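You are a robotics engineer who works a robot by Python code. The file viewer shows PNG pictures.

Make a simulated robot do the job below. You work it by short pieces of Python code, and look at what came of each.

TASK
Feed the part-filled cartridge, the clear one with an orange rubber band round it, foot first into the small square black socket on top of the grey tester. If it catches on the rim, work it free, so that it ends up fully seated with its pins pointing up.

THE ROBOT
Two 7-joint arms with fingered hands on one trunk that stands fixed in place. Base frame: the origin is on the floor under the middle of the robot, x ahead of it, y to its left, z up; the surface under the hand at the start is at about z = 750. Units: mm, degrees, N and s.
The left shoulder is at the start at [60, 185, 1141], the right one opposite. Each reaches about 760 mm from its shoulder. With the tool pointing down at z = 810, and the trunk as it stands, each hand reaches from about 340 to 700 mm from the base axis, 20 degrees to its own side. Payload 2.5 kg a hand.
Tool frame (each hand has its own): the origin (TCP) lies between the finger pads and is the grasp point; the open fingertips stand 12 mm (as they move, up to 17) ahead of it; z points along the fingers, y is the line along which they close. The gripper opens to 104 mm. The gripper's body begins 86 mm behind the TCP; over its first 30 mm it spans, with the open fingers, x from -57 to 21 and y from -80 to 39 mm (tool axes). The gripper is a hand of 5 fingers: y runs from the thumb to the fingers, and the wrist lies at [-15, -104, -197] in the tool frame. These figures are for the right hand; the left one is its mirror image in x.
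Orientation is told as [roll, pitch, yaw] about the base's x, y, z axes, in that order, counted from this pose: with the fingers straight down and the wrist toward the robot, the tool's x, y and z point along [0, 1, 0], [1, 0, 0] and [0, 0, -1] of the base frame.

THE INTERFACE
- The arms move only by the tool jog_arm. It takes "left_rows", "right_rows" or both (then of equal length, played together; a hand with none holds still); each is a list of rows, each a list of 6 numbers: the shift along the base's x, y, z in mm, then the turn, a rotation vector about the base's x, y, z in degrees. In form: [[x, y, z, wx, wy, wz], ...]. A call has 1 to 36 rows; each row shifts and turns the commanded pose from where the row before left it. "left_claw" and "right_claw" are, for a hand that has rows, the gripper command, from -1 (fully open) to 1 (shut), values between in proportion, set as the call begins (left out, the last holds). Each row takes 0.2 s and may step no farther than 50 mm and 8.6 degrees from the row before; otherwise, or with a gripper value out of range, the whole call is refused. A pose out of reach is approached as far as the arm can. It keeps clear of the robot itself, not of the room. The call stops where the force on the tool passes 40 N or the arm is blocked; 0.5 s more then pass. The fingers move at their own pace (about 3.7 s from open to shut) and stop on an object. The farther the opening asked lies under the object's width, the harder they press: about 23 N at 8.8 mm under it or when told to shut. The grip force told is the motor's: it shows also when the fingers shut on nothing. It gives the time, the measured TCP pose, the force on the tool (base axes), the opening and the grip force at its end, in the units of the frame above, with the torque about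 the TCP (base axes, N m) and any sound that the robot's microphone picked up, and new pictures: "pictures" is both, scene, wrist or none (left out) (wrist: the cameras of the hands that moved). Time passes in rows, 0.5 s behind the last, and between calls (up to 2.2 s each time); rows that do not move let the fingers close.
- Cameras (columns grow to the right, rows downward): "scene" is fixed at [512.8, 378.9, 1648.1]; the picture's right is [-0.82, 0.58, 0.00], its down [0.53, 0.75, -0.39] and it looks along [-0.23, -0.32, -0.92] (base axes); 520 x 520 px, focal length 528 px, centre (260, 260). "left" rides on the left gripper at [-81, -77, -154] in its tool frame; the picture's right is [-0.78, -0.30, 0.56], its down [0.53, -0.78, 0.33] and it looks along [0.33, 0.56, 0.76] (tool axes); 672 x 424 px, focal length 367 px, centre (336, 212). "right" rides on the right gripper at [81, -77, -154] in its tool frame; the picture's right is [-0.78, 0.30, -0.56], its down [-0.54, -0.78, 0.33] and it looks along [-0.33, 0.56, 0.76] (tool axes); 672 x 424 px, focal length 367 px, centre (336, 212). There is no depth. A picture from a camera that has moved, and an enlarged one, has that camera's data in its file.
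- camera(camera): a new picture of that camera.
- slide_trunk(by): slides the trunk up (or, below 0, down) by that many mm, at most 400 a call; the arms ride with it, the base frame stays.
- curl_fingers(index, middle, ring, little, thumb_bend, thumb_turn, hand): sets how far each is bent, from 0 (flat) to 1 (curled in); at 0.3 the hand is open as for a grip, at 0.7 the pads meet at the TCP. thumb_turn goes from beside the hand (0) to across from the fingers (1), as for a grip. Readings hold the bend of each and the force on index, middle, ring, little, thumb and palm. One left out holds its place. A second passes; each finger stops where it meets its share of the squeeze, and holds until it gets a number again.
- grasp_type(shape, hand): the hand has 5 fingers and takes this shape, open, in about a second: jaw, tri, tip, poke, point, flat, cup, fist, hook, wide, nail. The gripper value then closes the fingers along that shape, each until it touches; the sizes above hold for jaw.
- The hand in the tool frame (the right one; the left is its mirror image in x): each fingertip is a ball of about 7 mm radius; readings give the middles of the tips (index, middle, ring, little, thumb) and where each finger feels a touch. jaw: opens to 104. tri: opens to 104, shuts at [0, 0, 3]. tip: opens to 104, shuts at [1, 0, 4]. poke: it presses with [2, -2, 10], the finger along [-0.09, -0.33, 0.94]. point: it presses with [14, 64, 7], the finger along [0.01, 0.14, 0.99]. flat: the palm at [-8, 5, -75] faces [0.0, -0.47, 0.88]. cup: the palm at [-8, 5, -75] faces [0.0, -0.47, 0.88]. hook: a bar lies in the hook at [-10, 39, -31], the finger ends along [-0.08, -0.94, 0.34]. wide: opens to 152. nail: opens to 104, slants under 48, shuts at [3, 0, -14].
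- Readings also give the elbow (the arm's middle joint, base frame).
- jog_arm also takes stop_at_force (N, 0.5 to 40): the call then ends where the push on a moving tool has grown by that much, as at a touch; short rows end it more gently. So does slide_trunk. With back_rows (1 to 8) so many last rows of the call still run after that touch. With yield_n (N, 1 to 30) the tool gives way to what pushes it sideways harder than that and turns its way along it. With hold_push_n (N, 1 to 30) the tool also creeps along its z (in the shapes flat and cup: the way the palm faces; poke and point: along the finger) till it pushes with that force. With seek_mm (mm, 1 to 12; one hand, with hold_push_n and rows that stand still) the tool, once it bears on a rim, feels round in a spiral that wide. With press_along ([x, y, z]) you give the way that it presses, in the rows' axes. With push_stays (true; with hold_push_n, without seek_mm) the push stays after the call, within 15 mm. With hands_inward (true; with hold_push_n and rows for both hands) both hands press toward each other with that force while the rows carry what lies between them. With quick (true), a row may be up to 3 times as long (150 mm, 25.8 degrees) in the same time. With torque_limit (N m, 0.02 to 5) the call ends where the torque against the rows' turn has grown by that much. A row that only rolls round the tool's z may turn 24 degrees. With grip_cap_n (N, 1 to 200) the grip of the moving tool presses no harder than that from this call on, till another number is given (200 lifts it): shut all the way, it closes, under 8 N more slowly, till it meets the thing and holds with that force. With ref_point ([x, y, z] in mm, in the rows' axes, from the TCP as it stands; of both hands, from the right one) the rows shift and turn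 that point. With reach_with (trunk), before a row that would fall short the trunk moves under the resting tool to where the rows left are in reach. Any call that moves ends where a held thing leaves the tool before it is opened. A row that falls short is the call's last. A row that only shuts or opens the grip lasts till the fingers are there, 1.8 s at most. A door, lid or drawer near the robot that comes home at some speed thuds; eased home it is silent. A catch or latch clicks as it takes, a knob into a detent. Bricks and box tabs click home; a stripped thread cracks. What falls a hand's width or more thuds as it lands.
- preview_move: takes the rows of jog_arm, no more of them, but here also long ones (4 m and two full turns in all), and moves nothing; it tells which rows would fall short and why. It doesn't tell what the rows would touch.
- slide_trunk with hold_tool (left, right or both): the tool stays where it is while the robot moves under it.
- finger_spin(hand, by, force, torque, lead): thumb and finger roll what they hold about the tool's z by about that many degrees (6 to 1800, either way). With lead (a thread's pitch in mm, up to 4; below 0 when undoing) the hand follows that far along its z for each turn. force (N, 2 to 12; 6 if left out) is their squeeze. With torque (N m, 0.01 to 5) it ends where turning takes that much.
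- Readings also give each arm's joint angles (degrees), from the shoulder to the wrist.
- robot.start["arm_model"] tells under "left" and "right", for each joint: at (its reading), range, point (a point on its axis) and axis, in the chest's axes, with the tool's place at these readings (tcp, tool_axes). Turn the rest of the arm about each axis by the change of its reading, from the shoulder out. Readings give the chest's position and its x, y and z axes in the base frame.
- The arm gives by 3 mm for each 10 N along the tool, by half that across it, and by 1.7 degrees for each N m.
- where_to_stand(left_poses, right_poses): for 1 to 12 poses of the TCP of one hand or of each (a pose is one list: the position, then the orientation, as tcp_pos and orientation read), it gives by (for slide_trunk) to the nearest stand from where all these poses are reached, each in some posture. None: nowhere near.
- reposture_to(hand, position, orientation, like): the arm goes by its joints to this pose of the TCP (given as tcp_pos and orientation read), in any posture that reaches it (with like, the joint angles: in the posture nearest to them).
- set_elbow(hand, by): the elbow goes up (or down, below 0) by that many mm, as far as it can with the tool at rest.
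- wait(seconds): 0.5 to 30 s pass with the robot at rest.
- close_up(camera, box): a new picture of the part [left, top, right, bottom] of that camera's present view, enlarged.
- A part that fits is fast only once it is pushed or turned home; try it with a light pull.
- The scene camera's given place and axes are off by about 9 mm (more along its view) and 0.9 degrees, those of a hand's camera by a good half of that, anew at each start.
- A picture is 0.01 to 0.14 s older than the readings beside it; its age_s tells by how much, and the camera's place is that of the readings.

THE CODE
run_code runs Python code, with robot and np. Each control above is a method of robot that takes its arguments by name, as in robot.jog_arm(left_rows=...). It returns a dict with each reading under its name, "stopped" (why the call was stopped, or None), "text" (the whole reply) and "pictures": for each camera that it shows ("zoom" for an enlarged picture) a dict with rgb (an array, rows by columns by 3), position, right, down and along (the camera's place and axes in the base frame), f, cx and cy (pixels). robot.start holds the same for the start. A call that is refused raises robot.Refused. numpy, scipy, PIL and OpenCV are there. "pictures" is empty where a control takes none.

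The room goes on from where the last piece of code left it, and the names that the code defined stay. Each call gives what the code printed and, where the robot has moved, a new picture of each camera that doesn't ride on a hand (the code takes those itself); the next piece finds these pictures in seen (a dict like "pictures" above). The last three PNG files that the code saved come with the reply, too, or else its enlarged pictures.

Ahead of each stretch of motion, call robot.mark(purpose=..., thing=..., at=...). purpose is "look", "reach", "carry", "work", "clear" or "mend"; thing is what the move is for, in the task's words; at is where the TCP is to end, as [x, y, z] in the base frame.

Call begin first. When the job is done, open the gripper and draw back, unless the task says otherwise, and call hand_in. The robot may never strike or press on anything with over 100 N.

Request:
begin()

```text
The code runs in /workdir/runs/start0.
time: 0.0
left_tcp_pos: [276.3, 358.5, 1002.8]
left_orientation: [0.0, -0.1, 0.0]
left_force: [0.6, -0.7, -0.2]
left_torque: [0.02, 0.01, -0.01]
left_grip_width: 103.9
left_grip_force: 0.0
left_shape: jaw
left_bend: [0.3, 0.3, 0.3, 0.3, 0.3, 0.97]
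left_finger forces: [0.0, 0.0, 0.1, 0.1, 0.0, 0.1]
left_fingertips: [[-6.0, 58.2, 2.4], [11.0, 58.5, 3.7], [27.6, 60.3, -0.4], [43.2, 57.0, -18.9], [0.4, -58.8, 1.9]]
left_joint angles: [-18.1, 51.3, 65.0, 138.3, 78.2, -107.7, 12.5]
left_elbow: [19.7, 409.0, 989.9]
right_tcp_pos: [530.7, -20.2, 1096.2]
right_orientation: [0.0, 0.0, 0.0]
right_force: [0.2, -0.5, 0.4]
right_torque: [-0.01, -0.01, 0.04]
right_grip_width: 103.6
right_grip_force: 0.1
right_shape: jaw
right_bend: [0.3, 0.3, 0.3, 0.3, 0.3, 0.97]
right_finger forces: [0.1, 0.0, 0.0, 0.0, 0.0, 0.0]
right_fingertips: [[6.0, 58.7, 2.4], [-10.9, 58.6, 4.5], [-27.7, 59.1, 0.1], [-43.3, 56.7, -18.5], [-0.6, -59.4, 2.3]]
right_joint angles: [103.7, 19.0, -77.1, 82.8, -112.4, 91.8, -119.1]
right_elbow: [312.4, -253.8, 1207.3]
trunk travel left (down, up): [-536.0, 404.0]
chest position: [0.2, 0.5, 1142.3]
chest axes: [[1.0, 0.0004, 0.0], [-0.0004, 1.0, 0.0], [0.0, 0.0, 1.0]]
at 0 s; pictures: scene
```

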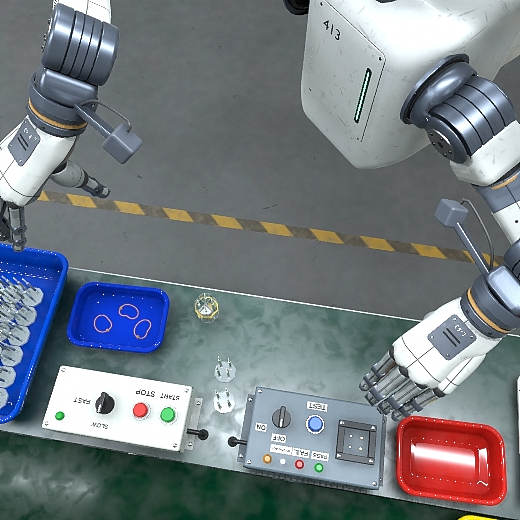

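```python
from PIL import Image
def sv(p,name,scale=1):
    im=Image.fromarray(np.asarray(p['rgb']).astype(np.uint8))
    if scale!=1: im=im.resize((int(im.width*scale),int(im.height*scale)),Image.LANCZOS)
    im.save(name)
print(robot.start.keys())
z1=robot.close_up(camera='scene',box=[170,275,250,355])
p=z1['pictures']['zoom']; print({k:v for k,v in p.items() if k!='rgb'},p['rgb'].shape)
sv(p,'z1.png')
z2=robot.close_up(camera='scene',box=[315,400,395,480]); sv(z2['pictures']['zoom'],'z2.png')
z3=robot.close_up(camera='scene',box=[185,345,265,425]); sv(z3['pictures']['zoom'],'z3.png')
print(robot.start['arm_model'])
```

```text
dict_keys(['stopped', 'text', 'time', 'left_tcp_pos', 'left_orientation', 'left_force', 'left_torque', 'left_grip_width', 'left_grip_force', 'left_shape', 'left_bend', 'left_finger forces', 'left_fingertips', 'left_joint angles', 'left_elbow', 'right_tcp_pos', 'right_orientation', 'right_force', 'right_torque', 'right_grip_width', 'right_grip_force', 'right_shape', 'right_bend', 'right_finger forces', 'right_fingertips', 'right_joint angles', 'right_elbow', 'trunk travel left (down, up)', 'chest position', 'chest axes', 'pictures', 'arm_model'])
{'position': array([ 512.8,  378.9, 1648.1]), 'right': array([-0.8153,  0.579 ,  0.    ]), 'down': array([ 0.5324,  0.7497, -0.3931]), 'along': array([-0.2276, -0.3205, -0.9195]), 'f': 3428.8, 'cx': 585.0, 'cy': -97.5, 'age_s': 0.08} (520, 520, 3)
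{'left': {'at': [-18.15, 51.3, 64.98, 138.32, 78.19, -107.74, 12.52], 'range': [[-66.0, 170.0], [-23.0, 147.0], [-147.0, 147.0], [2.0, 144.0], [-164.0, 164.0], [-115.0, 115.0], [-172.0, 172.0]], 'point': [[60.0, 126.2, 0.0], [60.0, 185.0, 0.0], [44.2, 248.2, -48.1], [19.9, 407.0, -149.6], [73.1, 408.7, -82.7], [172.0, 372.3, 59.3], [205.1, 372.3, 15.4]], 'axis': [[0.0, -1.0, 0.0], [0.9502, 0.0, -0.3115], [0.1948, -0.7804, 0.5942], [0.7582, -0.2645, -0.5959], [-0.5593, 0.206, -0.803], [-0.1729, -0.9763, -0.13], [-0.6018, 0.0002, 0.7987]], 'slides': [False, False, False, False, False, False, False], 'tcp': [276.4, 357.3, -137.9], 'tool_axes': [[-0.0001, 1.0, -0.0004], [1.0, 0.0001, -0.0001], [-0.0001, -0.0004, -1.0]]}, 'right': {'at': [103.74, 19.04, -77.11, 82.82, -112.36, 91.83, -119.1], 'range': [[-66.0, 170.0], [-23.0, 147.0], [-147.0, 147.0], [2.0, 144.0], [-164.0, 164.0], [-115.0, 115.0], [-172.0, 172.0]], 'point': [[60.0, -126.2, 0.0], [60.0, -185.0, 0.0], [134.4, -211.4, 18.2], [313.1, -254.6, 66.4], [361.3, -190.8, 96.6], [426.5, -36.3, 152.8], [459.6, -36.3, 108.9]], 'axis': [[0.0, -1.0, 0.0], [0.2374, 0.0, -0.9714], [0.9183, -0.3262, 0.2245], [-0.3021, -0.2109, 0.9296], [0.3688, 0.8734, 0.318], [-0.698, 0.4861, -0.5258], [0.6018, 0.0002, -0.7987]], 'slides': [False, False, False, False, False, False, False], 'tcp': [530.9, -21.3, -44.4], 'tool_axes': [[-0.0003, 1.0, 0.0], [1.0, 0.0003, -0.0001], [-0.0001, 0.0, -1.0]]}}
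at 0 s; pictures: z1.png, z2.png, z3.png
```

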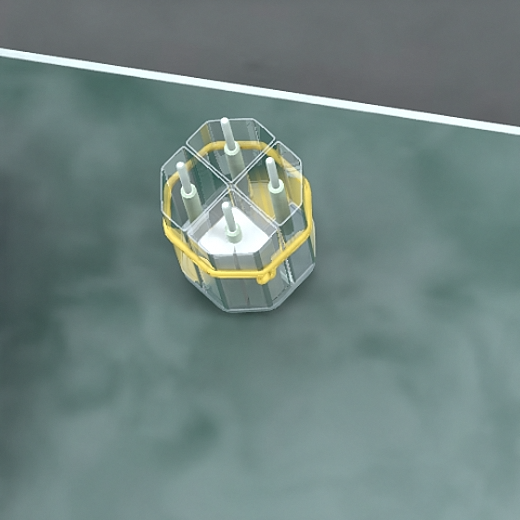

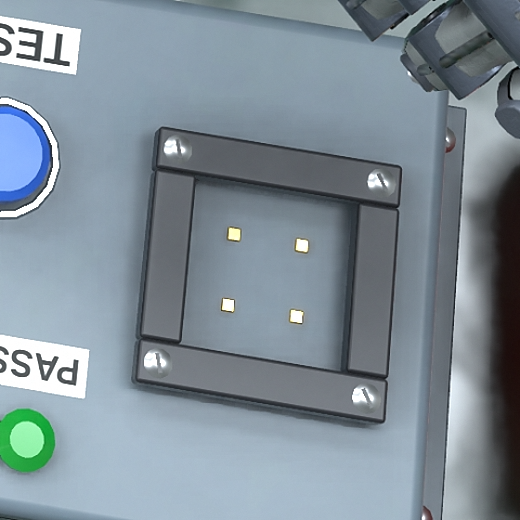

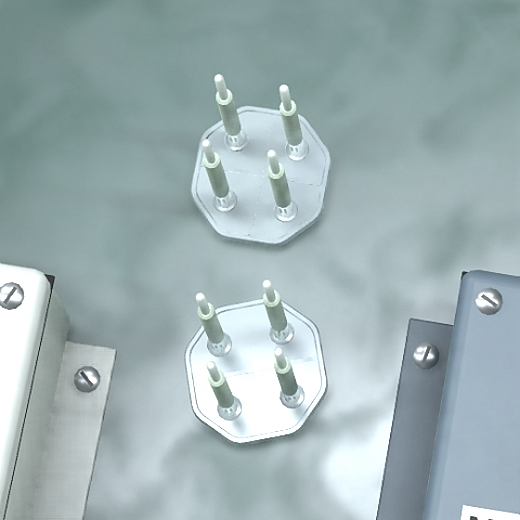

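```python
L=robot.camera(camera='left')['pictures']; R=robot.camera(camera='right')['pictures']
print(L.keys())
pl0=list(L.values())[0]; pr0=list(R.values())[0]
sv(pl0,'l.png',1.5); sv(pr0,'r.png',1.5)
ps0=list(robot.camera(camera='scene')['pictures'].values())[0]
sv(ps0,'s.png',2)
for p in (pl0,pr0,ps0): print({k:v for k,v in p.items() if k!='rgb'})
```

```text
dict_keys(['left'])
{'position': array([ 199.4,  276.9, 1158.2]), 'right': array([-0.2967, -0.7765, -0.5559]), 'down': array([-0.7763,  0.5352, -0.3331]), 'along': array([ 0.5562,  0.3326, -0.7616]), 'f': 366.9, 'cx': 336.0, 'cy': 212.0, 'age_s': 0.046}
{'position': array([ 453.1,   59. , 1250.5]), 'right': array([ 0.2956, -0.7754,  0.5581]), 'down': array([-0.7768, -0.5351, -0.3322]), 'along': array([ 0.5562, -0.3352, -0.7605]), 'f': 366.9, 'cx': 336.0, 'cy': 212.0, 'age_s': 0.043}
{'position': array([ 512.8,  378.9, 1648.1]), 'right': array([-0.8153,  0.579 ,  0.    ]), 'down': array([ 0.5324,  0.7497, -0.3931]), 'along': array([-0.2276, -0.3205, -0.9195]), 'f': 527.5, 'cx': 260.0, 'cy': 260.0, 'age_s': 0.08}
at 0 s; pictures: l.png, r.png, s.png
```

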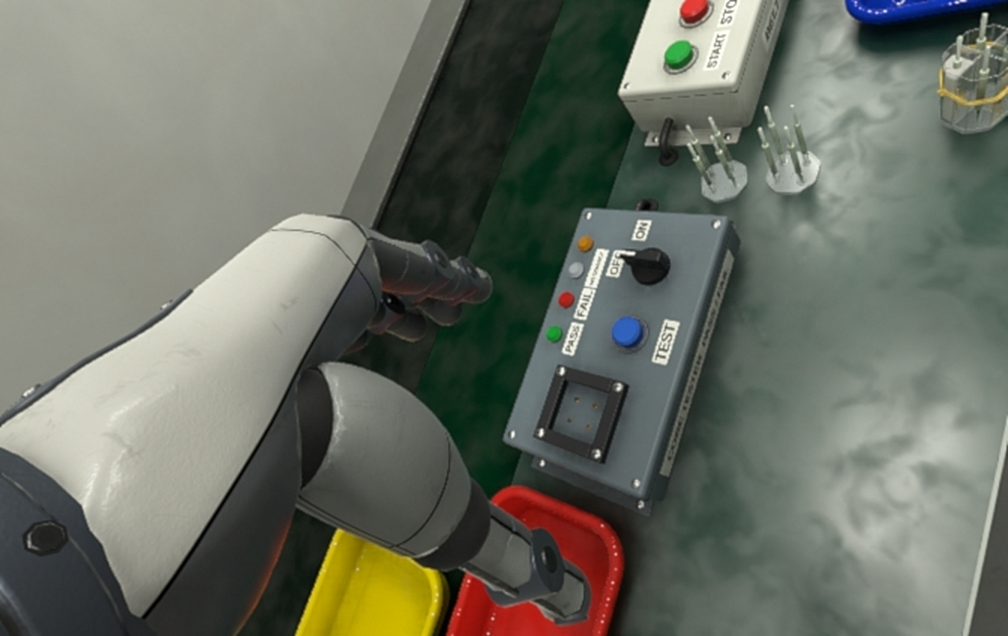

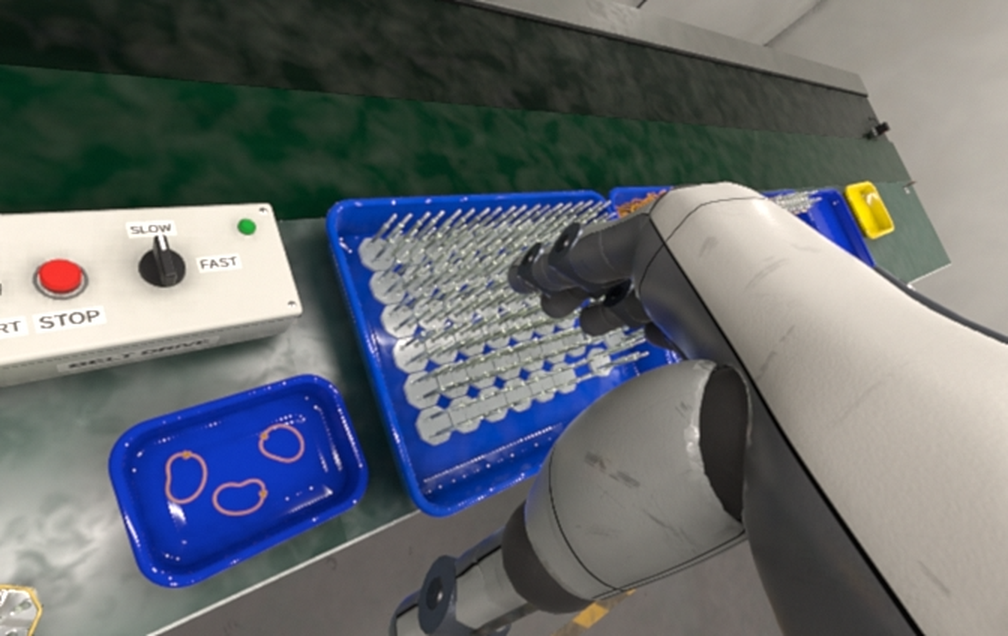

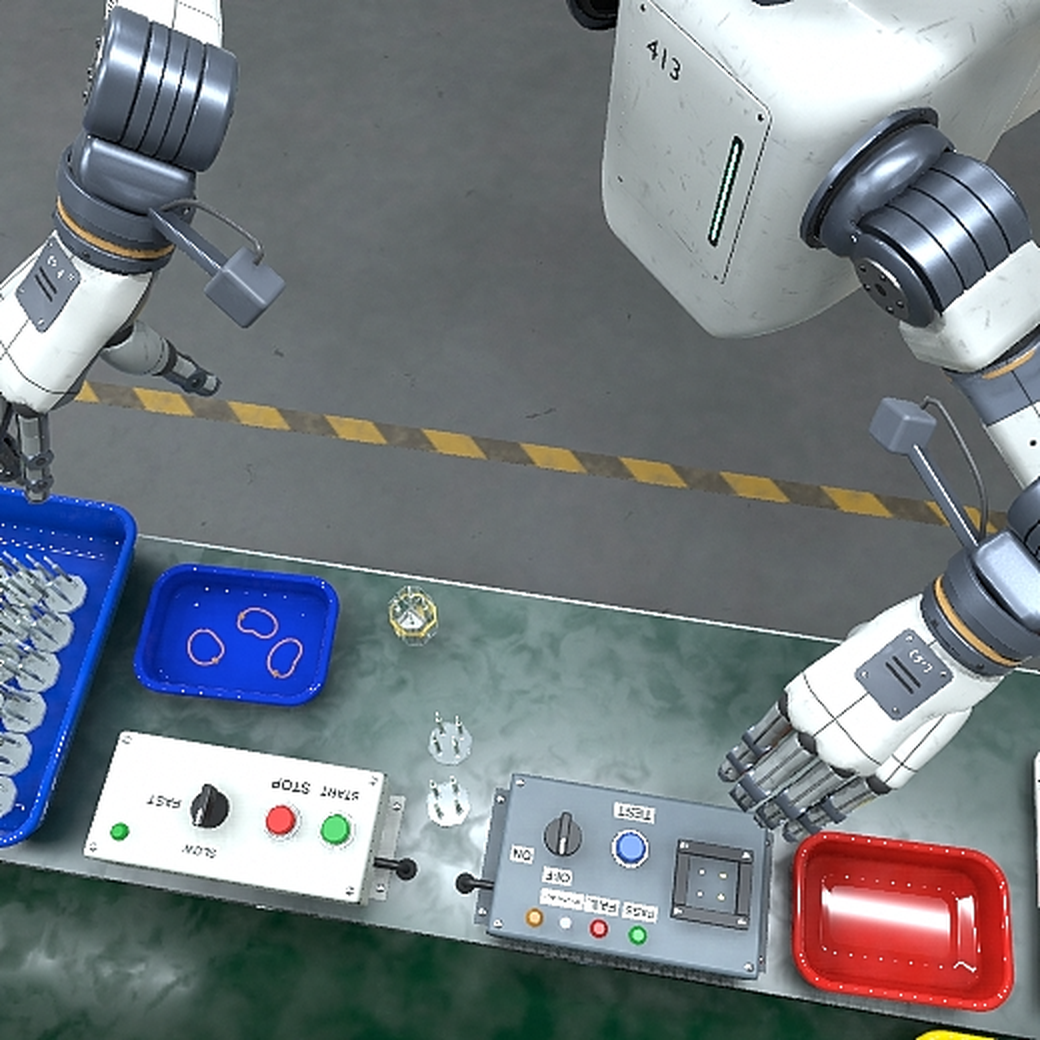

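```python
def zoom(cam,box,name=None):
    p=robot.close_up(camera=cam,box=box)['pictures']['zoom']
    if name: sv(p,name)
    return p
lc=zoom('left',[582,0,672,100],'a.png')
ls=zoom('left',[340,230,440,320],'b.png')
sc=zoom('scene',[186,287,226,327],'c.png')
for p in (lc,ls,sc): print({k:v for k,v in p.items() if k!='rgb'},p['rgb'].shape)
ss=z2['pictures']['zoom']; sp=z3['pictures']['zoom']; sc1=z1['pictures']['zoom']
```

```text
{'position': array([ 199.4,  276.9, 1158.2]), 'right': array([-0.2967, -0.7765, -0.5559]), 'down': array([-0.7763,  0.5352, -0.3331]), 'along': array([ 0.5562,  0.3326, -0.7616]), 'f': 1555.6, 'cx': -752.6, 'cy': 898.9, 'age_s': 0.046} (424, 672, 3)
{'position': array([ 199.4,  276.9, 1158.2]), 'right': array([-0.2967, -0.7765, -0.5559]), 'down': array([-0.7763,  0.5352, -0.3331]), 'along': array([ 0.5562,  0.3326, -0.7616]), 'f': 1728.4, 'cx': 81.6, 'cy': -84.8, 'age_s': 0.046} (424, 672, 3)
{'position': array([ 512.8,  378.9, 1648.1]), 'right': array([-0.8153,  0.579 ,  0.    ]), 'down': array([ 0.5324,  0.7497, -0.3931]), 'along': array([-0.2276, -0.3205, -0.9195]), 'f': 6857.6, 'cx': 962.0, 'cy': -351.0, 'age_s': 0.08} (520, 520, 3)
at 0 s; pictures: a.png, b.png, c.png
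```

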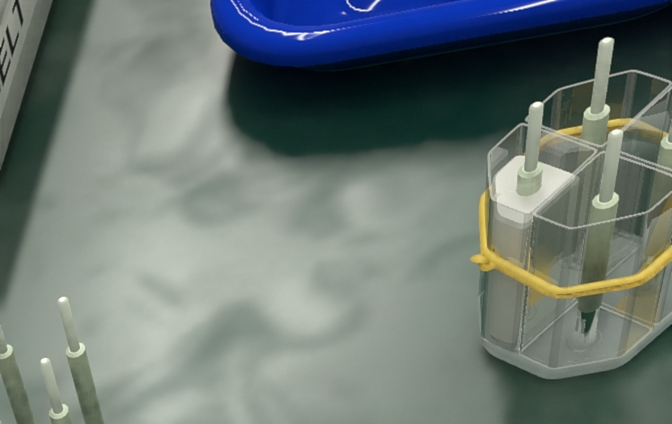

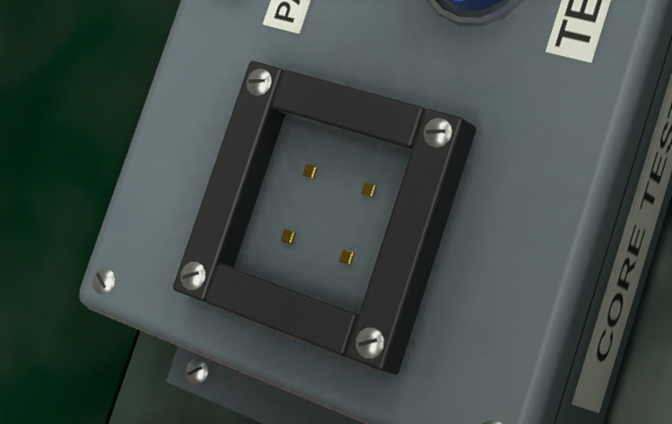

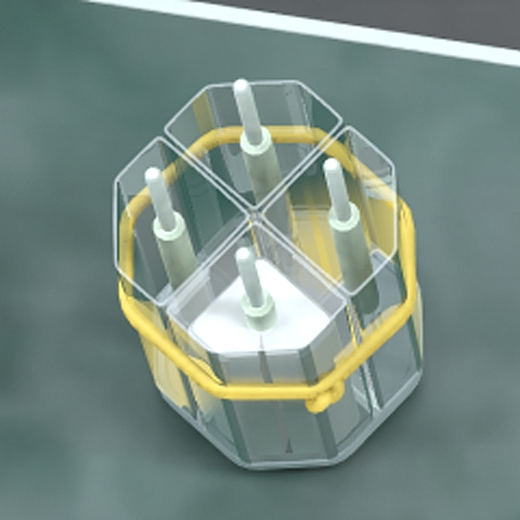

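```python
np.set_printoptions(precision=2,suppress=True)
def ray(p,u,v):
    d=np.array(p['along'])+np.array(p['right'])*(u-p['cx'])/p['f']+np.array(p['down'])*(v-p['cy'])/p['f']
    return np.array(p['position'],float),d/np.linalg.norm(d)
def tri(*obs):
    A=np.zeros((3,3));b=np.zeros(3);rs=[]
    for p,u,v in obs:
        o,d=ray(p,u,v);M=np.eye(3)-np.outer(d,d);A+=M;b+=M@o;rs.append((o,M))
    x=np.linalg.solve(A,b)
    return x,[round(float(np.linalg.norm(M@(x-o))),2) for o,M in rs]
def onz(p,u,v,z):
    o,d=ray(p,u,v);return o+d*(z-o[2])/d[2]
def proj(p,X):
    d=np.asarray(X,float)-p['position'];z=d@p['along']
    return np.stack([p['cx']+p['f']*(d@p['right'])/z,p['cy']+p['f']*(d@p['down'])/z],-1)
# screws: scene TL(177,147) near TEST label ; left (438,132)
pairs={'s_TL':((177,147),(438,132)),'s_TR':((381,182),(370,343)),'s_BL':((157,361),(259,81)),'s_BR':((366,398),(192,275)),
'c_TL':((234,234),(369,190)),'c_TR':((302,245),(347,257)),'c_BL':((228,305),(310,171)),'c_BR':((296,316),(288,237))}
for k,(a,b) in pairs.items(): print(k,*tri((ss,*a),(ls,*b)))
pins={'white':((245,251),(536,104)),'left':((154,171),(607,40)),'right':((333,162),(616,132))}
for k,(a,b) in pins.items(): print(k,*tri((sc,*a),(lc,*b)))
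print('cross',*tri((sc,254,215),(lc,604,150)))
```

```text
s_TL [357.27 376.25 790.73] [3.66, 3.66]
s_TR [322.14 411.76 788.92] [2.86, 2.86]
s_BL [391.9  411.09 792.76] [3.72, 3.72]
s_BR [357.02 446.54 791.6 ] [3.0, 3.0]
c_TL [357.21 400.03 781.65] [3.57, 3.57]
c_TR [345.45 411.73 781.39] [3.32, 3.32]
c_BL [368.81 411.64 782.49] [3.63, 3.63]
c_BR [357.04 423.36 782.1 ] [3.24, 3.24]
white [427.45  97.24 819.48] [7.75, 7.75]
left [430.8   81.44 819.67] [7.97, 7.97]
right [411.58  93.58 819.01] [7.8, 7.8]
cross [421.61  86.86 799.58] [8.12, 8.12]
at 0 s; pictures: none, as the robot has not moved
```

```python
import cv2
from scipy.spatial.transform import Rotation as Ro
R0=np.array([[0,1,0],[1,0,0],[0,0,-1.]]).T
def Rtool(o): return Ro.from_euler('xyz',o,degrees=True).as_matrix()@R0
def tips(r,h='left'):
    return np.array(r[h+'_tcp_pos'])+np.array(r[h+'_fingertips'])@Rtool(r[h+'_orientation']).T
def overlay_tips(p,T,name,s=1.5):
    im=cv2.resize(np.ascontiguousarray(p['rgb']).astype(np.uint8),None,fx=s,fy=s,interpolation=cv2.INTER_CUBIC)
    for t in T:
        uv=proj(p,t)*s; z=(t-p['position'])@p['along']
        # silhouette of sphere
        d=t-p['position'];D=np.linalg.norm(d);d/=D
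        a=np.cross(d,[0.3,0.2,1]);a/=np.linalg.norm(a);b=np.cross(d,a)
        pts=proj(p,[t+7*(a*np.cos(q)+b*np.sin(q)) for q in np.linspace(0,2*np.pi,40)])*s
        cv2.polylines(im,[np.round(pts*16).astype(np.int32)],True,(255,0,0),1,cv2.LINE_AA,4)
    Image.fromarray(im).save(name)
st=robot.start
TL=tips(st,'left');TR=tips(st,'right')
print(proj(pl0,TL),proj(ps0,TL),proj(ps0,TR),proj(pr0,TR))
lt=zoom('left',[240,145,350,235]); overlay_tips(lt,TL,'a.png')
lth=zoom('left',[310,345,420,424]); overlay_tips(lth,TL,'b.png')
sl=zoom('scene',[350,360,420,430]); overlay_tips(sl,TL,'c.png')
```

```text
[[317.48 192.2 ]
 [297.74 207.81]
 [273.32 217.62]
 [234.53 225.86]
 [379.07 403.98]] [[366.46 374.46]
 [375.09 386.29]
 [383.64 398.05]
 [398.12 405.16]
 [440.75 324.87]] [[ 12.51 229.26]
 [  7.25 219.59]
 [ -0.79 207.84]
 [-11.75 189.47]
 [ 98.94 175.31]] [[352.04 187.51]
 [370.79 204.18]
 [395.41 215.69]
 [434.65 222.62]
 [288.62 401.57]]
at 0 s; pictures: a.png, b.png, c.png
```

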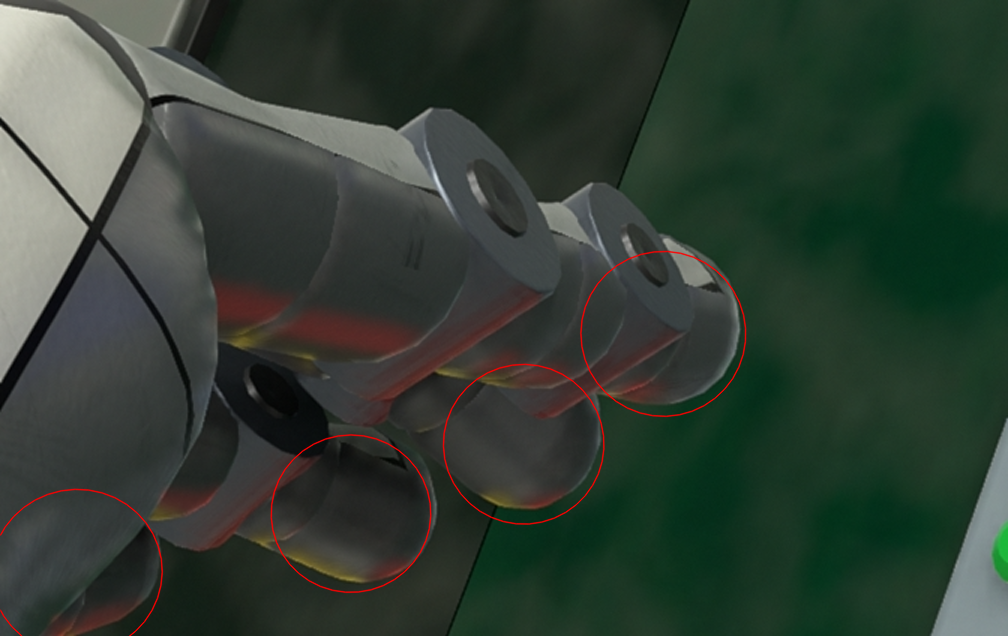

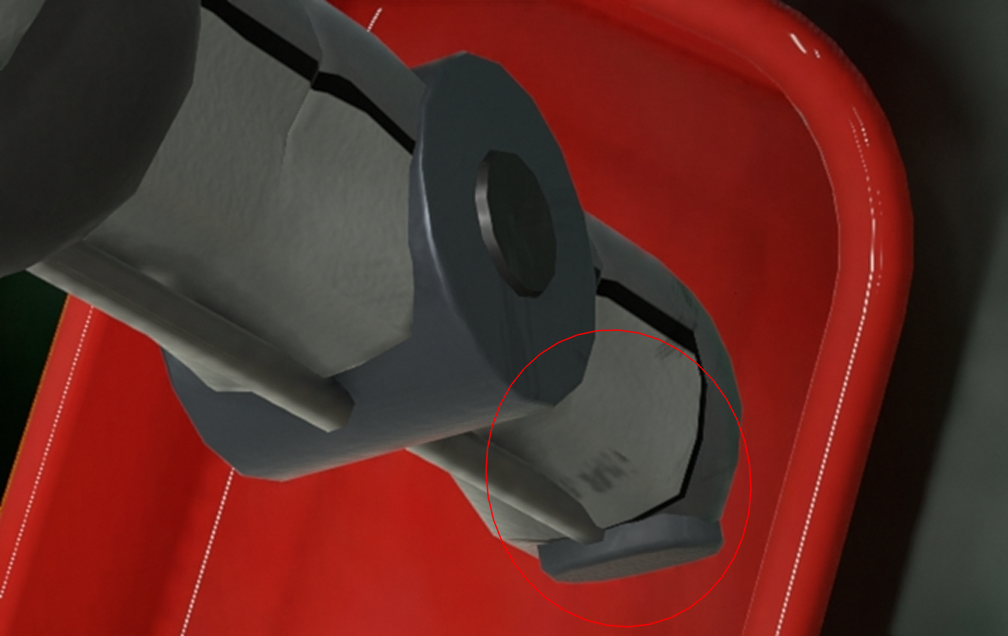

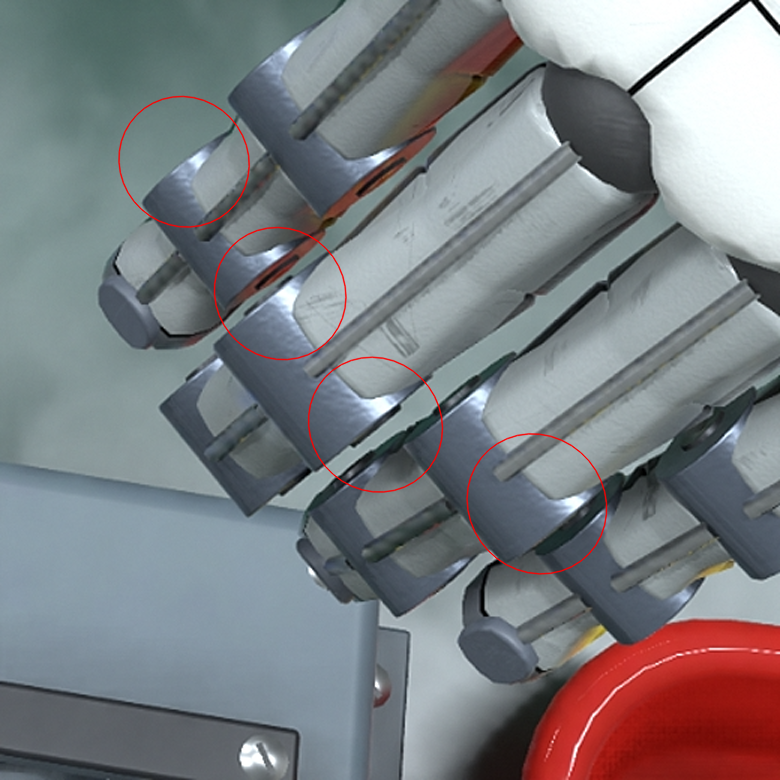

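```python
sr=zoom('scene',[0,150,120,270]); overlay_tips(sr,TR,'a.png')
rc=zoom('right',[0,350,110,424],'b.png')
rt=zoom('right',[320,140,430,230]); overlay_tips(rt,TR,'c.png')
```

```text
at 0 s; pictures: a.png, b.png, c.png
```

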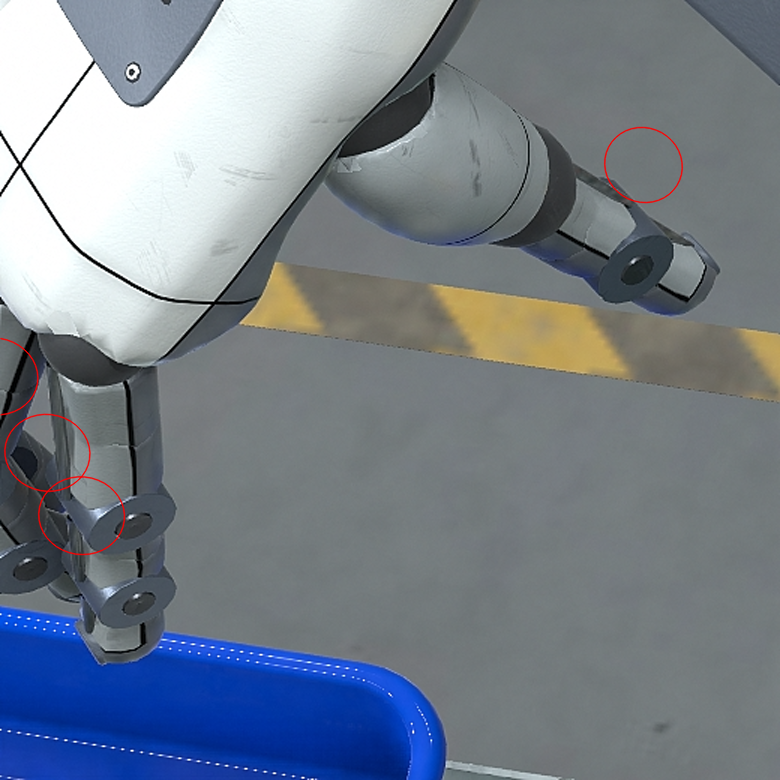

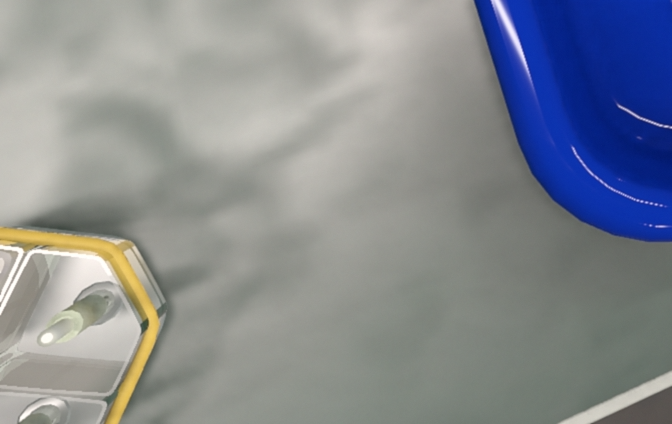

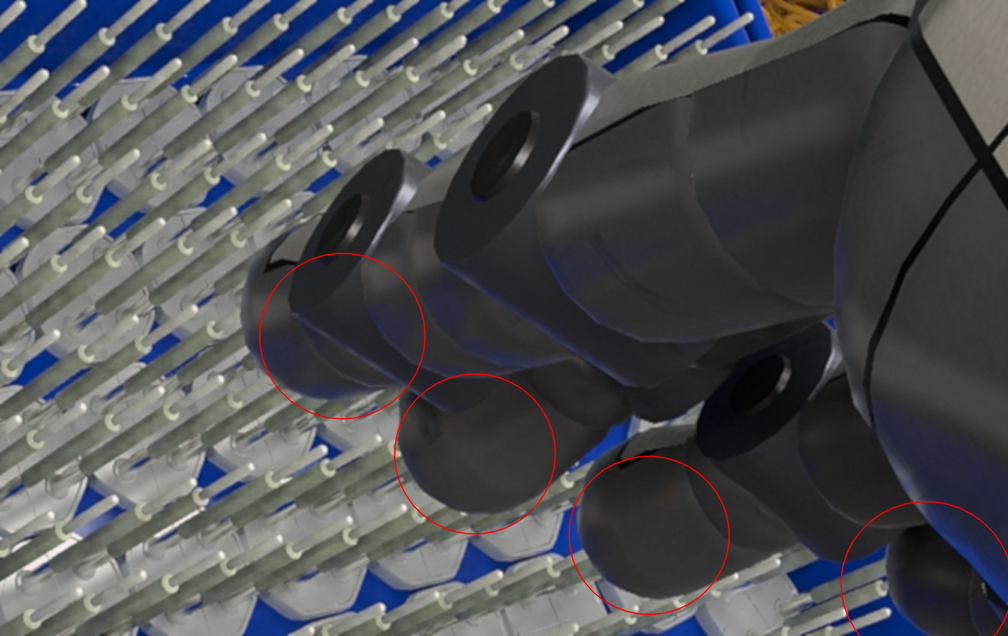

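```python
lw=zoom('left',[400,0,590,160],'a.png')
sw=zoom('scene',[120,340,280,500],'b.png')
rw=zoom('right',[0,110,230,260],'c.png')
sw2=zoom('scene',[30,340,170,480])
```

```text
at 0 s; pictures: a.png, b.png, c.png
```

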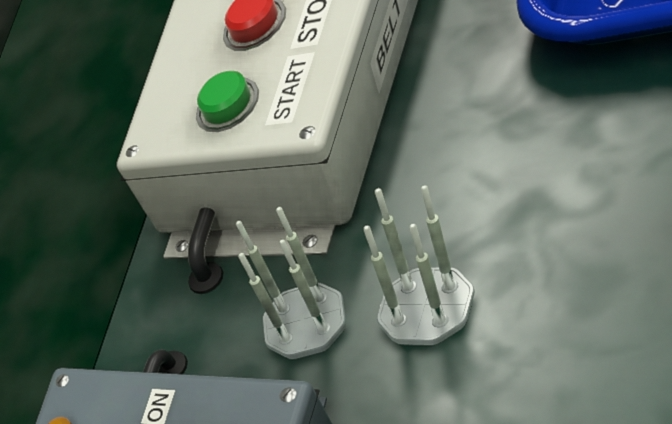

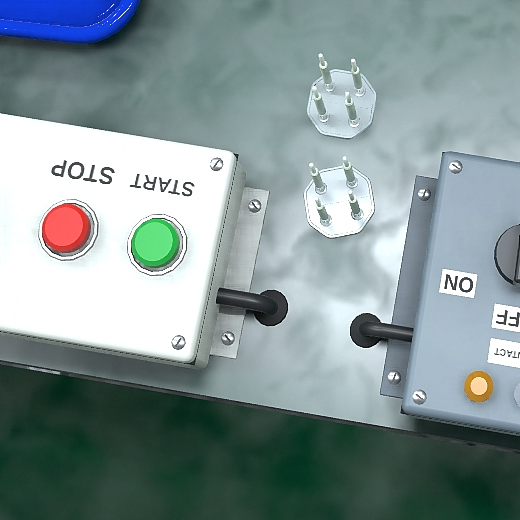

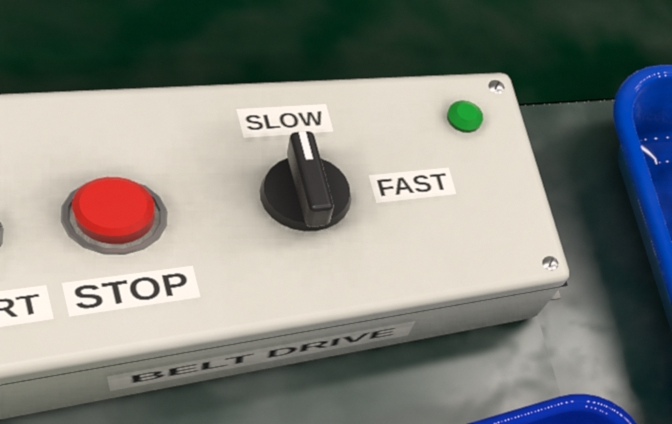

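```python
sv(sw2,'a.png')
from scipy.optimize import least_squares
def corr(p,e):
    # e: 3 translation (camera axes), 3 rotvec deg (camera axes)
    C=np.array([p['right'],p['down'],p['along']]).T
    u,_,vt=np.linalg.svd(C);C=u@vt
    C2=C@Ro.from_rotvec(e[3:],degrees=True).as_matrix()
    q=dict(p);q['position']=np.array(p['position'])+C@e[:3];q['right'],q['down'],q['along']=C2.T
    return q
OBS=[] # (name,cam,pic,u,v,sigma native px)
def add(n,cam,p,u,v,s=0.4): OBS.append((n,cam,p,u,v,s))
for k,(a,b) in pairs.items(): add(k,'s',ss,*a); add(k,'l',ls,*b)
for k,(a,b) in pins.items(): add(k,'s',sc,*a); add(k,'l',lc,*b)
add('left','r',rc,46,339)
for n,a,b in [('w1',(217,164),(307,133)),('w2',(179,342),(132,151)),('w3',(255,206),(311,241)),('w4',(228,338),(182,246)),('t1',(456,167),(290,395)),('t2',(420,397),(63,381)),('green',(155,242),(221,92)),('red',(65,227),(248,14))]:
    add(n,'s',sw,*a);add(n,'l',lw,*b)
add('red','r',rw,112,205)
KNOWN={'Li':TL[0],'Lm':TL[1],'Lr':TL[2],'Ll':TL[3],'Lt':TL[4],'Ri':TR[0],'Rm':TR[1],'Rr':TR[2],'Rt':TR[4]}
add('Li','l',lt,660/1.5,323/1.5,1);add('Lm','l',lt,522/1.5,431/1.5,1);add('Lr','l',lt,357/1.5,505/1.5,1);add('Lt','l',lth,610/1.5,445/1.5,2)
add('Li','s',sl,167/1.5,283/1.5,1);add('Ll','s',sl,530/1.5,618/1.5,1)
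add('Ri','s',sr,121/1.5,625/1.5,1);add('Rt','s',sr,680/1.5,276/1.5,1)
add('Ri','r',rt,323/1.5,318/1.5,1);add('Rm','r',rt,477/1.5,436/1.5,1);add('Rr','r',rt,656/1.5,521/1.5,1)
F0={'s':527.5,'l':366.9,'r':366.9}
def bundle(verbose=True):
    names=sorted({o[0] for o in OBS if o[0] not in KNOWN})
    X0=[tri(*[(o[2],o[3],o[4]) for o in OBS if o[0]==n])[0] for n in names]
    def unpack(x):
        E={'s':x[:6],'l':x[6:12],'r':x[12:18]};P=dict(zip(names,x[18:].reshape(-1,3)));P.update(KNOWN);return E,P
    def res(x):
        E,P=unpack(x);r=[];cache={}
        for n,c,p,u,v,s in OBS:
            if id(p) not in cache: cache[id(p)]=corr(p,E[c])
            r+=list((proj(cache[id(p)],P[n])-[u,v])*F0[c]/p['f']/s)
        r+=list(E['s']/[6,6,9,.6,.6,.6])+list(E['l']/[3,3,4,.35,.35,.35])+list(E['r']/[3,3,4,.35,.35,.35])
        # level constraints
        for grp in (['s_TL','s_TR','s_BL','s_BR'],['w1','w2'],['w3','w4'],['t1','t2'],['white','left','right']):
            z=np.array([P[g][2] for g in grp]); r+=list((z-z.mean())/0.3)
        return np.array(r)
    sol=least_squares(res,np.r_[np.zeros(18),np.ravel(X0)])
    E,P=unpack(sol.x)
    cov=np.linalg.inv(sol.jac.T@sol.jac); sd=np.sqrt(np.diag(cov))
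    if verbose:
        print('cost',sol.cost,len(sol.fun)-len(sol.x));print(E, sd[:18])
        for i,n in enumerate(names): print(n,P[n],sd[18+3*i:21+3*i])
        for i,o in enumerate(OBS):
            if np.abs(sol.fun[2*i:2*i+2]).max()>1.5: print('res',o[0],o[1],sol.fun[2*i:2*i+2])
    return E,P
E,P=bundle()
```

```text
cost 19.515148325990705 58
{'s': array([  0.61,  -7.95, -14.02,   0.78,  -0.14,   0.41]), 'l': array([-0.27,  1.1 , -4.34,  0.1 ,  0.14, -0.2 ]), 'r': array([-0.11,  0.53, 13.36, -0.11,  0.45,  0.11])} [3.22 3.42 1.4  0.28 0.24 0.13 0.94 0.92 1.12 0.21 0.21 0.2  1.15 1.03
 1.8  0.26 0.26 0.16]
c_BL [362.19 402.34 796.49] [1.05 1.16 2.13]
c_BR [350.54 413.84 796.49] [1.04 1.2  2.13]
c_TL [350.61 390.81 796.49] [1.04 1.13 2.15]
c_TR [339.02 402.25 796.63] [1.03 1.17 2.16]
green [565.11 200.15 820.91] [1.4  0.83 2.46]
left [425.6   72.52 826.81] [1.08 0.88 2.36]
red [596.59 169.65 819.79] [1.5  0.83 2.56]
right [406.2   85.18 826.77] [1.07 0.86 2.36]
s_BL [385.17 402.09 805.35] [1.05 1.11 1.83]
s_BR [350.6  436.79 805.33] [1.02 1.24 1.83]
s_TL [350.6  367.57 805.36] [0.98 1.   1.83]
s_TR [315.93 402.15 805.33] [0.96 1.13 1.83]
t1 [425.65 251.52 795.5 ] [1.1  0.81 2.2 ]
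t2 [502.21 328.67 795.5 ] [1.29 0.97 2.2 ]
w1 [521.5  184.64 812.19] [1.28 0.81 2.39]
w2 [580.48 243.74 812.2 ] [1.45 0.85 2.39]
w3 [517.76 200.53 754.17] [1.49 0.94 2.87]
w4 [564.16 247.34 754.17] [1.63 0.98 2.87]
white [422.31  88.66 826.81] [1.1  0.85 2.36]
res Lt l [-0.57 -1.54]
res Rt s [-1.53 -0.46]
at 0 s; pictures: a.png
```

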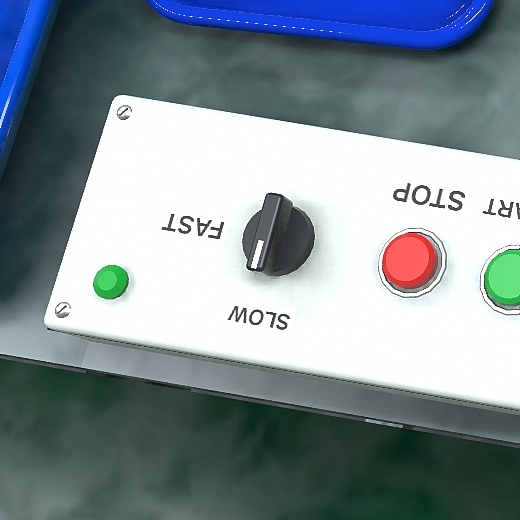

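```python
for n,a,b in [('w5',(124,112),(550,263)),('w6',(63,310),(497,86)),('lamp',(109,281),(466,113))]:
    add(n,'s',sw2,*a);add(n,'r',rw,*b)
add('cross','s',sc,254,215);add('cross','l',lc,604,150)
E,P=bundle()
scc=corr(sc,E['s']);lcc=corr(lc,E['l']);ssc=corr(ss,E['s']);lsc=corr(ls,E['l']);spc=corr(sp,E['s'])
zt=P['cross'][2]
top=[(212,84),(302,81),(395,168),(397,252),(305,352),(205,352),(115,262),(115,182)]
T=np.array([onz(scc,*t,zt) for t in top]);c=T.mean(0);print('top',c)
for i in range(8):
    d=T[(i+1)%8]-T[i];m=(T[(i+1)%8]+T[i])/2-c;print(np.linalg.norm(d).round(1),np.degrees(np.arctan2(d[1],d[0])).round(1),np.linalg.norm(m).round(1))
print('foot pts',[onz(scc,*t,751) for t in [(243,468),(335,464),(420,384)]],[onz(lcc,*t,750.5) for t in [(484,348),(552,379),(617,369)]])
base=[(232,304),(283,302),(322,337),(327,386),(295,430),(240,441),(193,412),(185,356)]
print('inner',[onz(ssc,*t,804) for t in [(196,177),(358,203),(347,372),(182,343)]])
print('knot',tri((scc,327,393),(lcc,484,261)))
sb=zoom('scene',[208,386,242,420],'a.png')
lb=zoom('left',[455,90,555,140],'b.png')
```

```text
cost 20.00094093749477 62
{'s': array([  0.16,  -8.09, -14.02,   0.78,  -0.11,   0.42]), 'l': array([-0.23,  1.11, -4.37,  0.1 ,  0.13, -0.17]), 'r': array([-0.13,  0.57, 13.32, -0.1 ,  0.45,  0.09])} [3.   3.37 1.36 0.28 0.22 0.12 0.93 0.91 1.12 0.21 0.21 0.2  1.05 1.03
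 1.62 0.26 0.23 0.16]
c_BL [362.19 402.41 796.46] [1.03 1.15 2.07]
c_BR [350.54 413.92 796.47] [1.03 1.19 2.06]
c_TL [350.6  390.88 796.46] [1.02 1.12 2.09]
c_TR [339.01 402.32 796.61] [1.01 1.16 2.09]
cross [416.23  77.97 807.02] [1.2  0.98 2.66]
green [565.07 200.11 820.79] [1.38 0.81 2.44]
lamp [703.31 102.16 816.53] [2.03 1.05 3.19]
left [425.54  72.46 826.6 ] [1.06 0.87 2.34]
red [596.52 169.63 819.71] [1.49 0.82 2.53]
right [406.12  85.15 826.58] [1.05 0.84 2.34]
s_BL [385.17 402.15 805.32] [1.03 1.09 1.76]
s_BR [350.61 436.87 805.3 ] [1.   1.23 1.76]
s_TL [350.58 367.63 805.34] [0.96 0.99 1.77]
s_TR [315.92 402.23 805.31] [0.95 1.12 1.77]
t1 [425.6  251.55 795.43] [1.08 0.8  2.17]
t2 [502.2  328.68 795.43] [1.26 0.96 2.17]
w1 [521.44 184.63 812.09] [1.25 0.79 2.37]
w2 [580.45 243.71 812.09] [1.42 0.84 2.37]
w3 [517.69 200.54 754.07] [1.45 0.91 2.84]
w4 [564.12 247.34 754.07] [1.59 0.96 2.84]
w5 [666.05  40.47 811.95] [1.94 1.19 3.46]
w6 [725.55  99.84 812.11] [2.18 1.1  3.32]
white [422.23  88.63 826.61] [1.08 0.83 2.34]
res Lt l [-0.55 -1.58]
res Rt s [-1.54 -0.43]
top [416.13  78.3  807.02]
12.0 146.2 18.8
17.7 100.5 17.4
11.7 57.5 18.5
18.0 14.2 17.6
13.1 -35.8 18.8
17.5 -80.7 17.4
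11.1 -122.9 18.6
18.4 -167.3 17.3
foot pts [array([431.57,  88.5 , 751.  ]), array([420.92,  95.47, 751.  ]), array([404.92,  92.75, 751.  ])] [array([422.48,  94.9 , 750.5 ]), array([405.74,  91.29, 750.5 ]), array([399.2 ,  81.68, 750.5 ])]
inner [array([351.05, 375.35, 804.  ]), array([323.37, 402.65, 804.  ]), array([350.26, 430.12, 804.  ]), array([377.66, 402.49, 804.  ])]
knot (array([420.13,  98.44, 788.93]), [0.08, 0.08])
at 0 s; pictures: a.png, b.png
```

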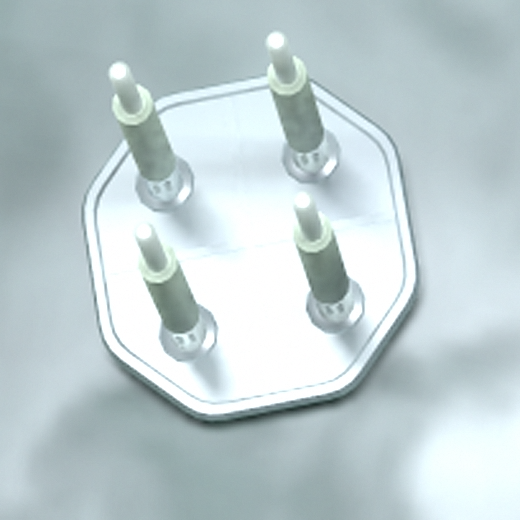

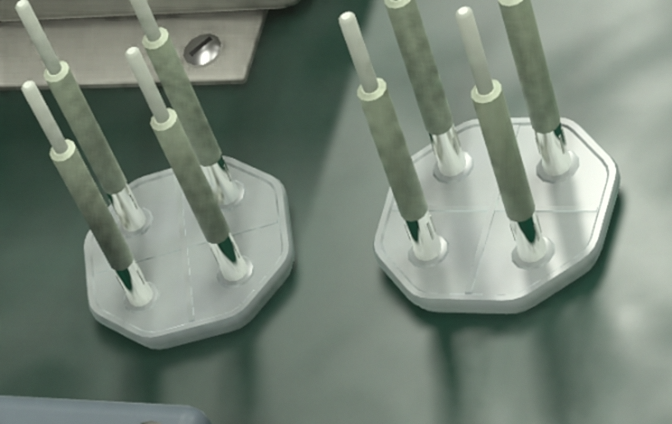

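```python
sbc=corr(sb,E['s'])
B=np.array([onz(sbc,*t,754) for t in [(157,96),(300,76),(393,135),(421,275),(355,385),(210,415),(103,350),(82,207)]]);c=B.mean(0)
for i in range(8):
    d=B[(i+1)%8]-B[i];m=(B[(i+1)%8]+B[i])/2-c;print(np.linalg.norm(d).round(1),np.degrees(np.arctan2(d[1],d[0])).round(1),np.linalg.norm(m).round(1))
p0=np.array(st['left_tcp_pos'])
rows=[[416-p0[0],78.5-p0[1],860-p0[2],0,0,12.3],[0,0,-60,0,0,0],[0,0,110,0,0,0],[350.6-416,402.2-78.5,0,0,0,32.7],[0,0,-65,0,0,0]]
print(robot.preview_move(left_rows=rows)['text'])
```

```text
16.0 152.1 17.2
12.3 112.6 17.8
15.5 66.9 17.4
13.7 23.5 17.9
16.1 -24.4 17.4
13.8 -65.8 18.2
15.6 -115.2 18.0
14.4 -158.9 17.9
left hand would fall short: row 1, 2, 3, 4 (row 1: joint 4 at its end (1 is at the shoulder); short by 300.0 mm and 11.0 degrees; another posture of the arm reaches the last pose; with reach_with the robot looks for a place from which the rows are in reach)
left fingertips at the last pose, as now bent (base frame): [[396.0, 438.0, 842.0], [385.0, 450.0, 841.0], [373.0, 463.0, 845.0], [361.0, 472.0, 864.0], [309.0, 359.0, 843.0]]
at 0 s; pictures: scene
```

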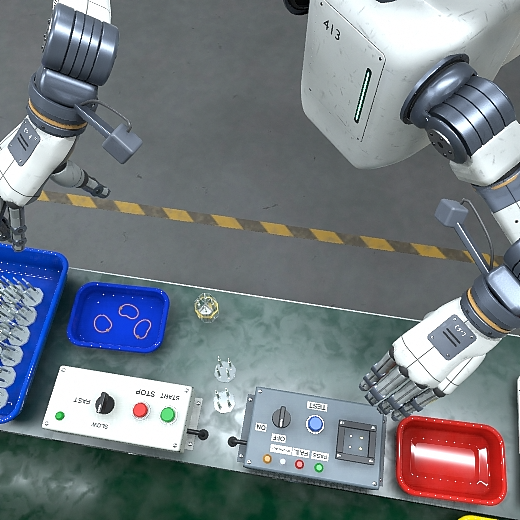

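```python
def bez(ctrl,n,rot=(0,0,0),rot_span=(0,1)):
    ctrl=np.array(ctrl,float)
    from math import comb
    t=np.linspace(0,1,801);m=len(ctrl)-1
    C=sum(comb(m,i)*((1-t)**(m-i)*t**i)[:,None]*ctrl[i] for i in range(m+1))
    s=np.r_[0,np.cumsum(np.linalg.norm(np.diff(C,axis=0),axis=1))];s/=s[-1]
    u=np.linspace(0,1,n+1);q=0.5-0.5*np.cos(np.pi*u)
    pts=np.stack([np.interp(q,s,C[:,k]) for k in range(3)],1)
    w=np.clip((q-rot_span[0])/(rot_span[1]-rot_span[0]),0,1)
    return np.c_[np.diff(pts,axis=0),np.diff(w)[:,None]*np.array(rot)].round(3).tolist()
pre=np.array([416,78.5,855])
rows1=bez([p0,[410,340,975],[425,90,960],pre],14,(0,0,12.3))
print(np.array(rows1))
rows2=[[0,0,-56,0,0,0],[0,0,50,0,0,0]]+bez([[416,78.5,849],[416,78.5,940],[420,330,930],[350.6,402.2,880]],14,(0,0,32.7))+[[0,0,-40,0,0,0]]
print(robot.preview_move(left_rows=rows1+rows2)['text'])
```

```text
[[  4.69  -0.75  -0.98   0.     0.     0.15]
 [ 13.59  -3.41  -2.91   0.     0.     0.46]
 [ 20.61  -9.12  -4.7    0.     0.     0.73]
 [ 23.94 -17.99  -6.23   0.     0.     0.97]
 [ 23.02 -27.49  -7.54   0.     0.     1.17]
 [ 19.43 -34.84  -8.91   0.     0.     1.3 ]
 [ 14.99 -38.93 -10.65   0.     0.     1.37]
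 [ 10.63 -39.68 -12.89   0.     0.     1.37]
 [  6.72 -37.19 -15.63   0.     0.     1.3 ]
 [  3.39 -31.42 -18.58   0.     0.     1.17]
 [  0.79 -22.47 -20.71   0.     0.     0.97]
 [ -0.73 -11.96 -19.61   0.     0.     0.73]
 [ -0.97  -4.05 -13.67   0.     0.     0.46]
 [ -0.4   -0.7   -4.79   0.     0.     0.15]]
left hand would fall short: row 11, 12, 13, 14, 15, 16, 17, 18, 19 (row 11: joint 1, 2 at its end (1 is at the shoulder); short by 7.0 mm and 0.0 degrees; another posture of the arm reaches the last pose; with reach_with the robot looks for a place from which the rows are in reach)
left fingertips at the last pose, as now bent (base frame): [[396.0, 437.0, 837.0], [385.0, 450.0, 836.0], [373.0, 463.0, 840.0], [360.0, 471.0, 859.0], [309.0, 359.0, 838.0]]
at 0 s; pictures: scene
```

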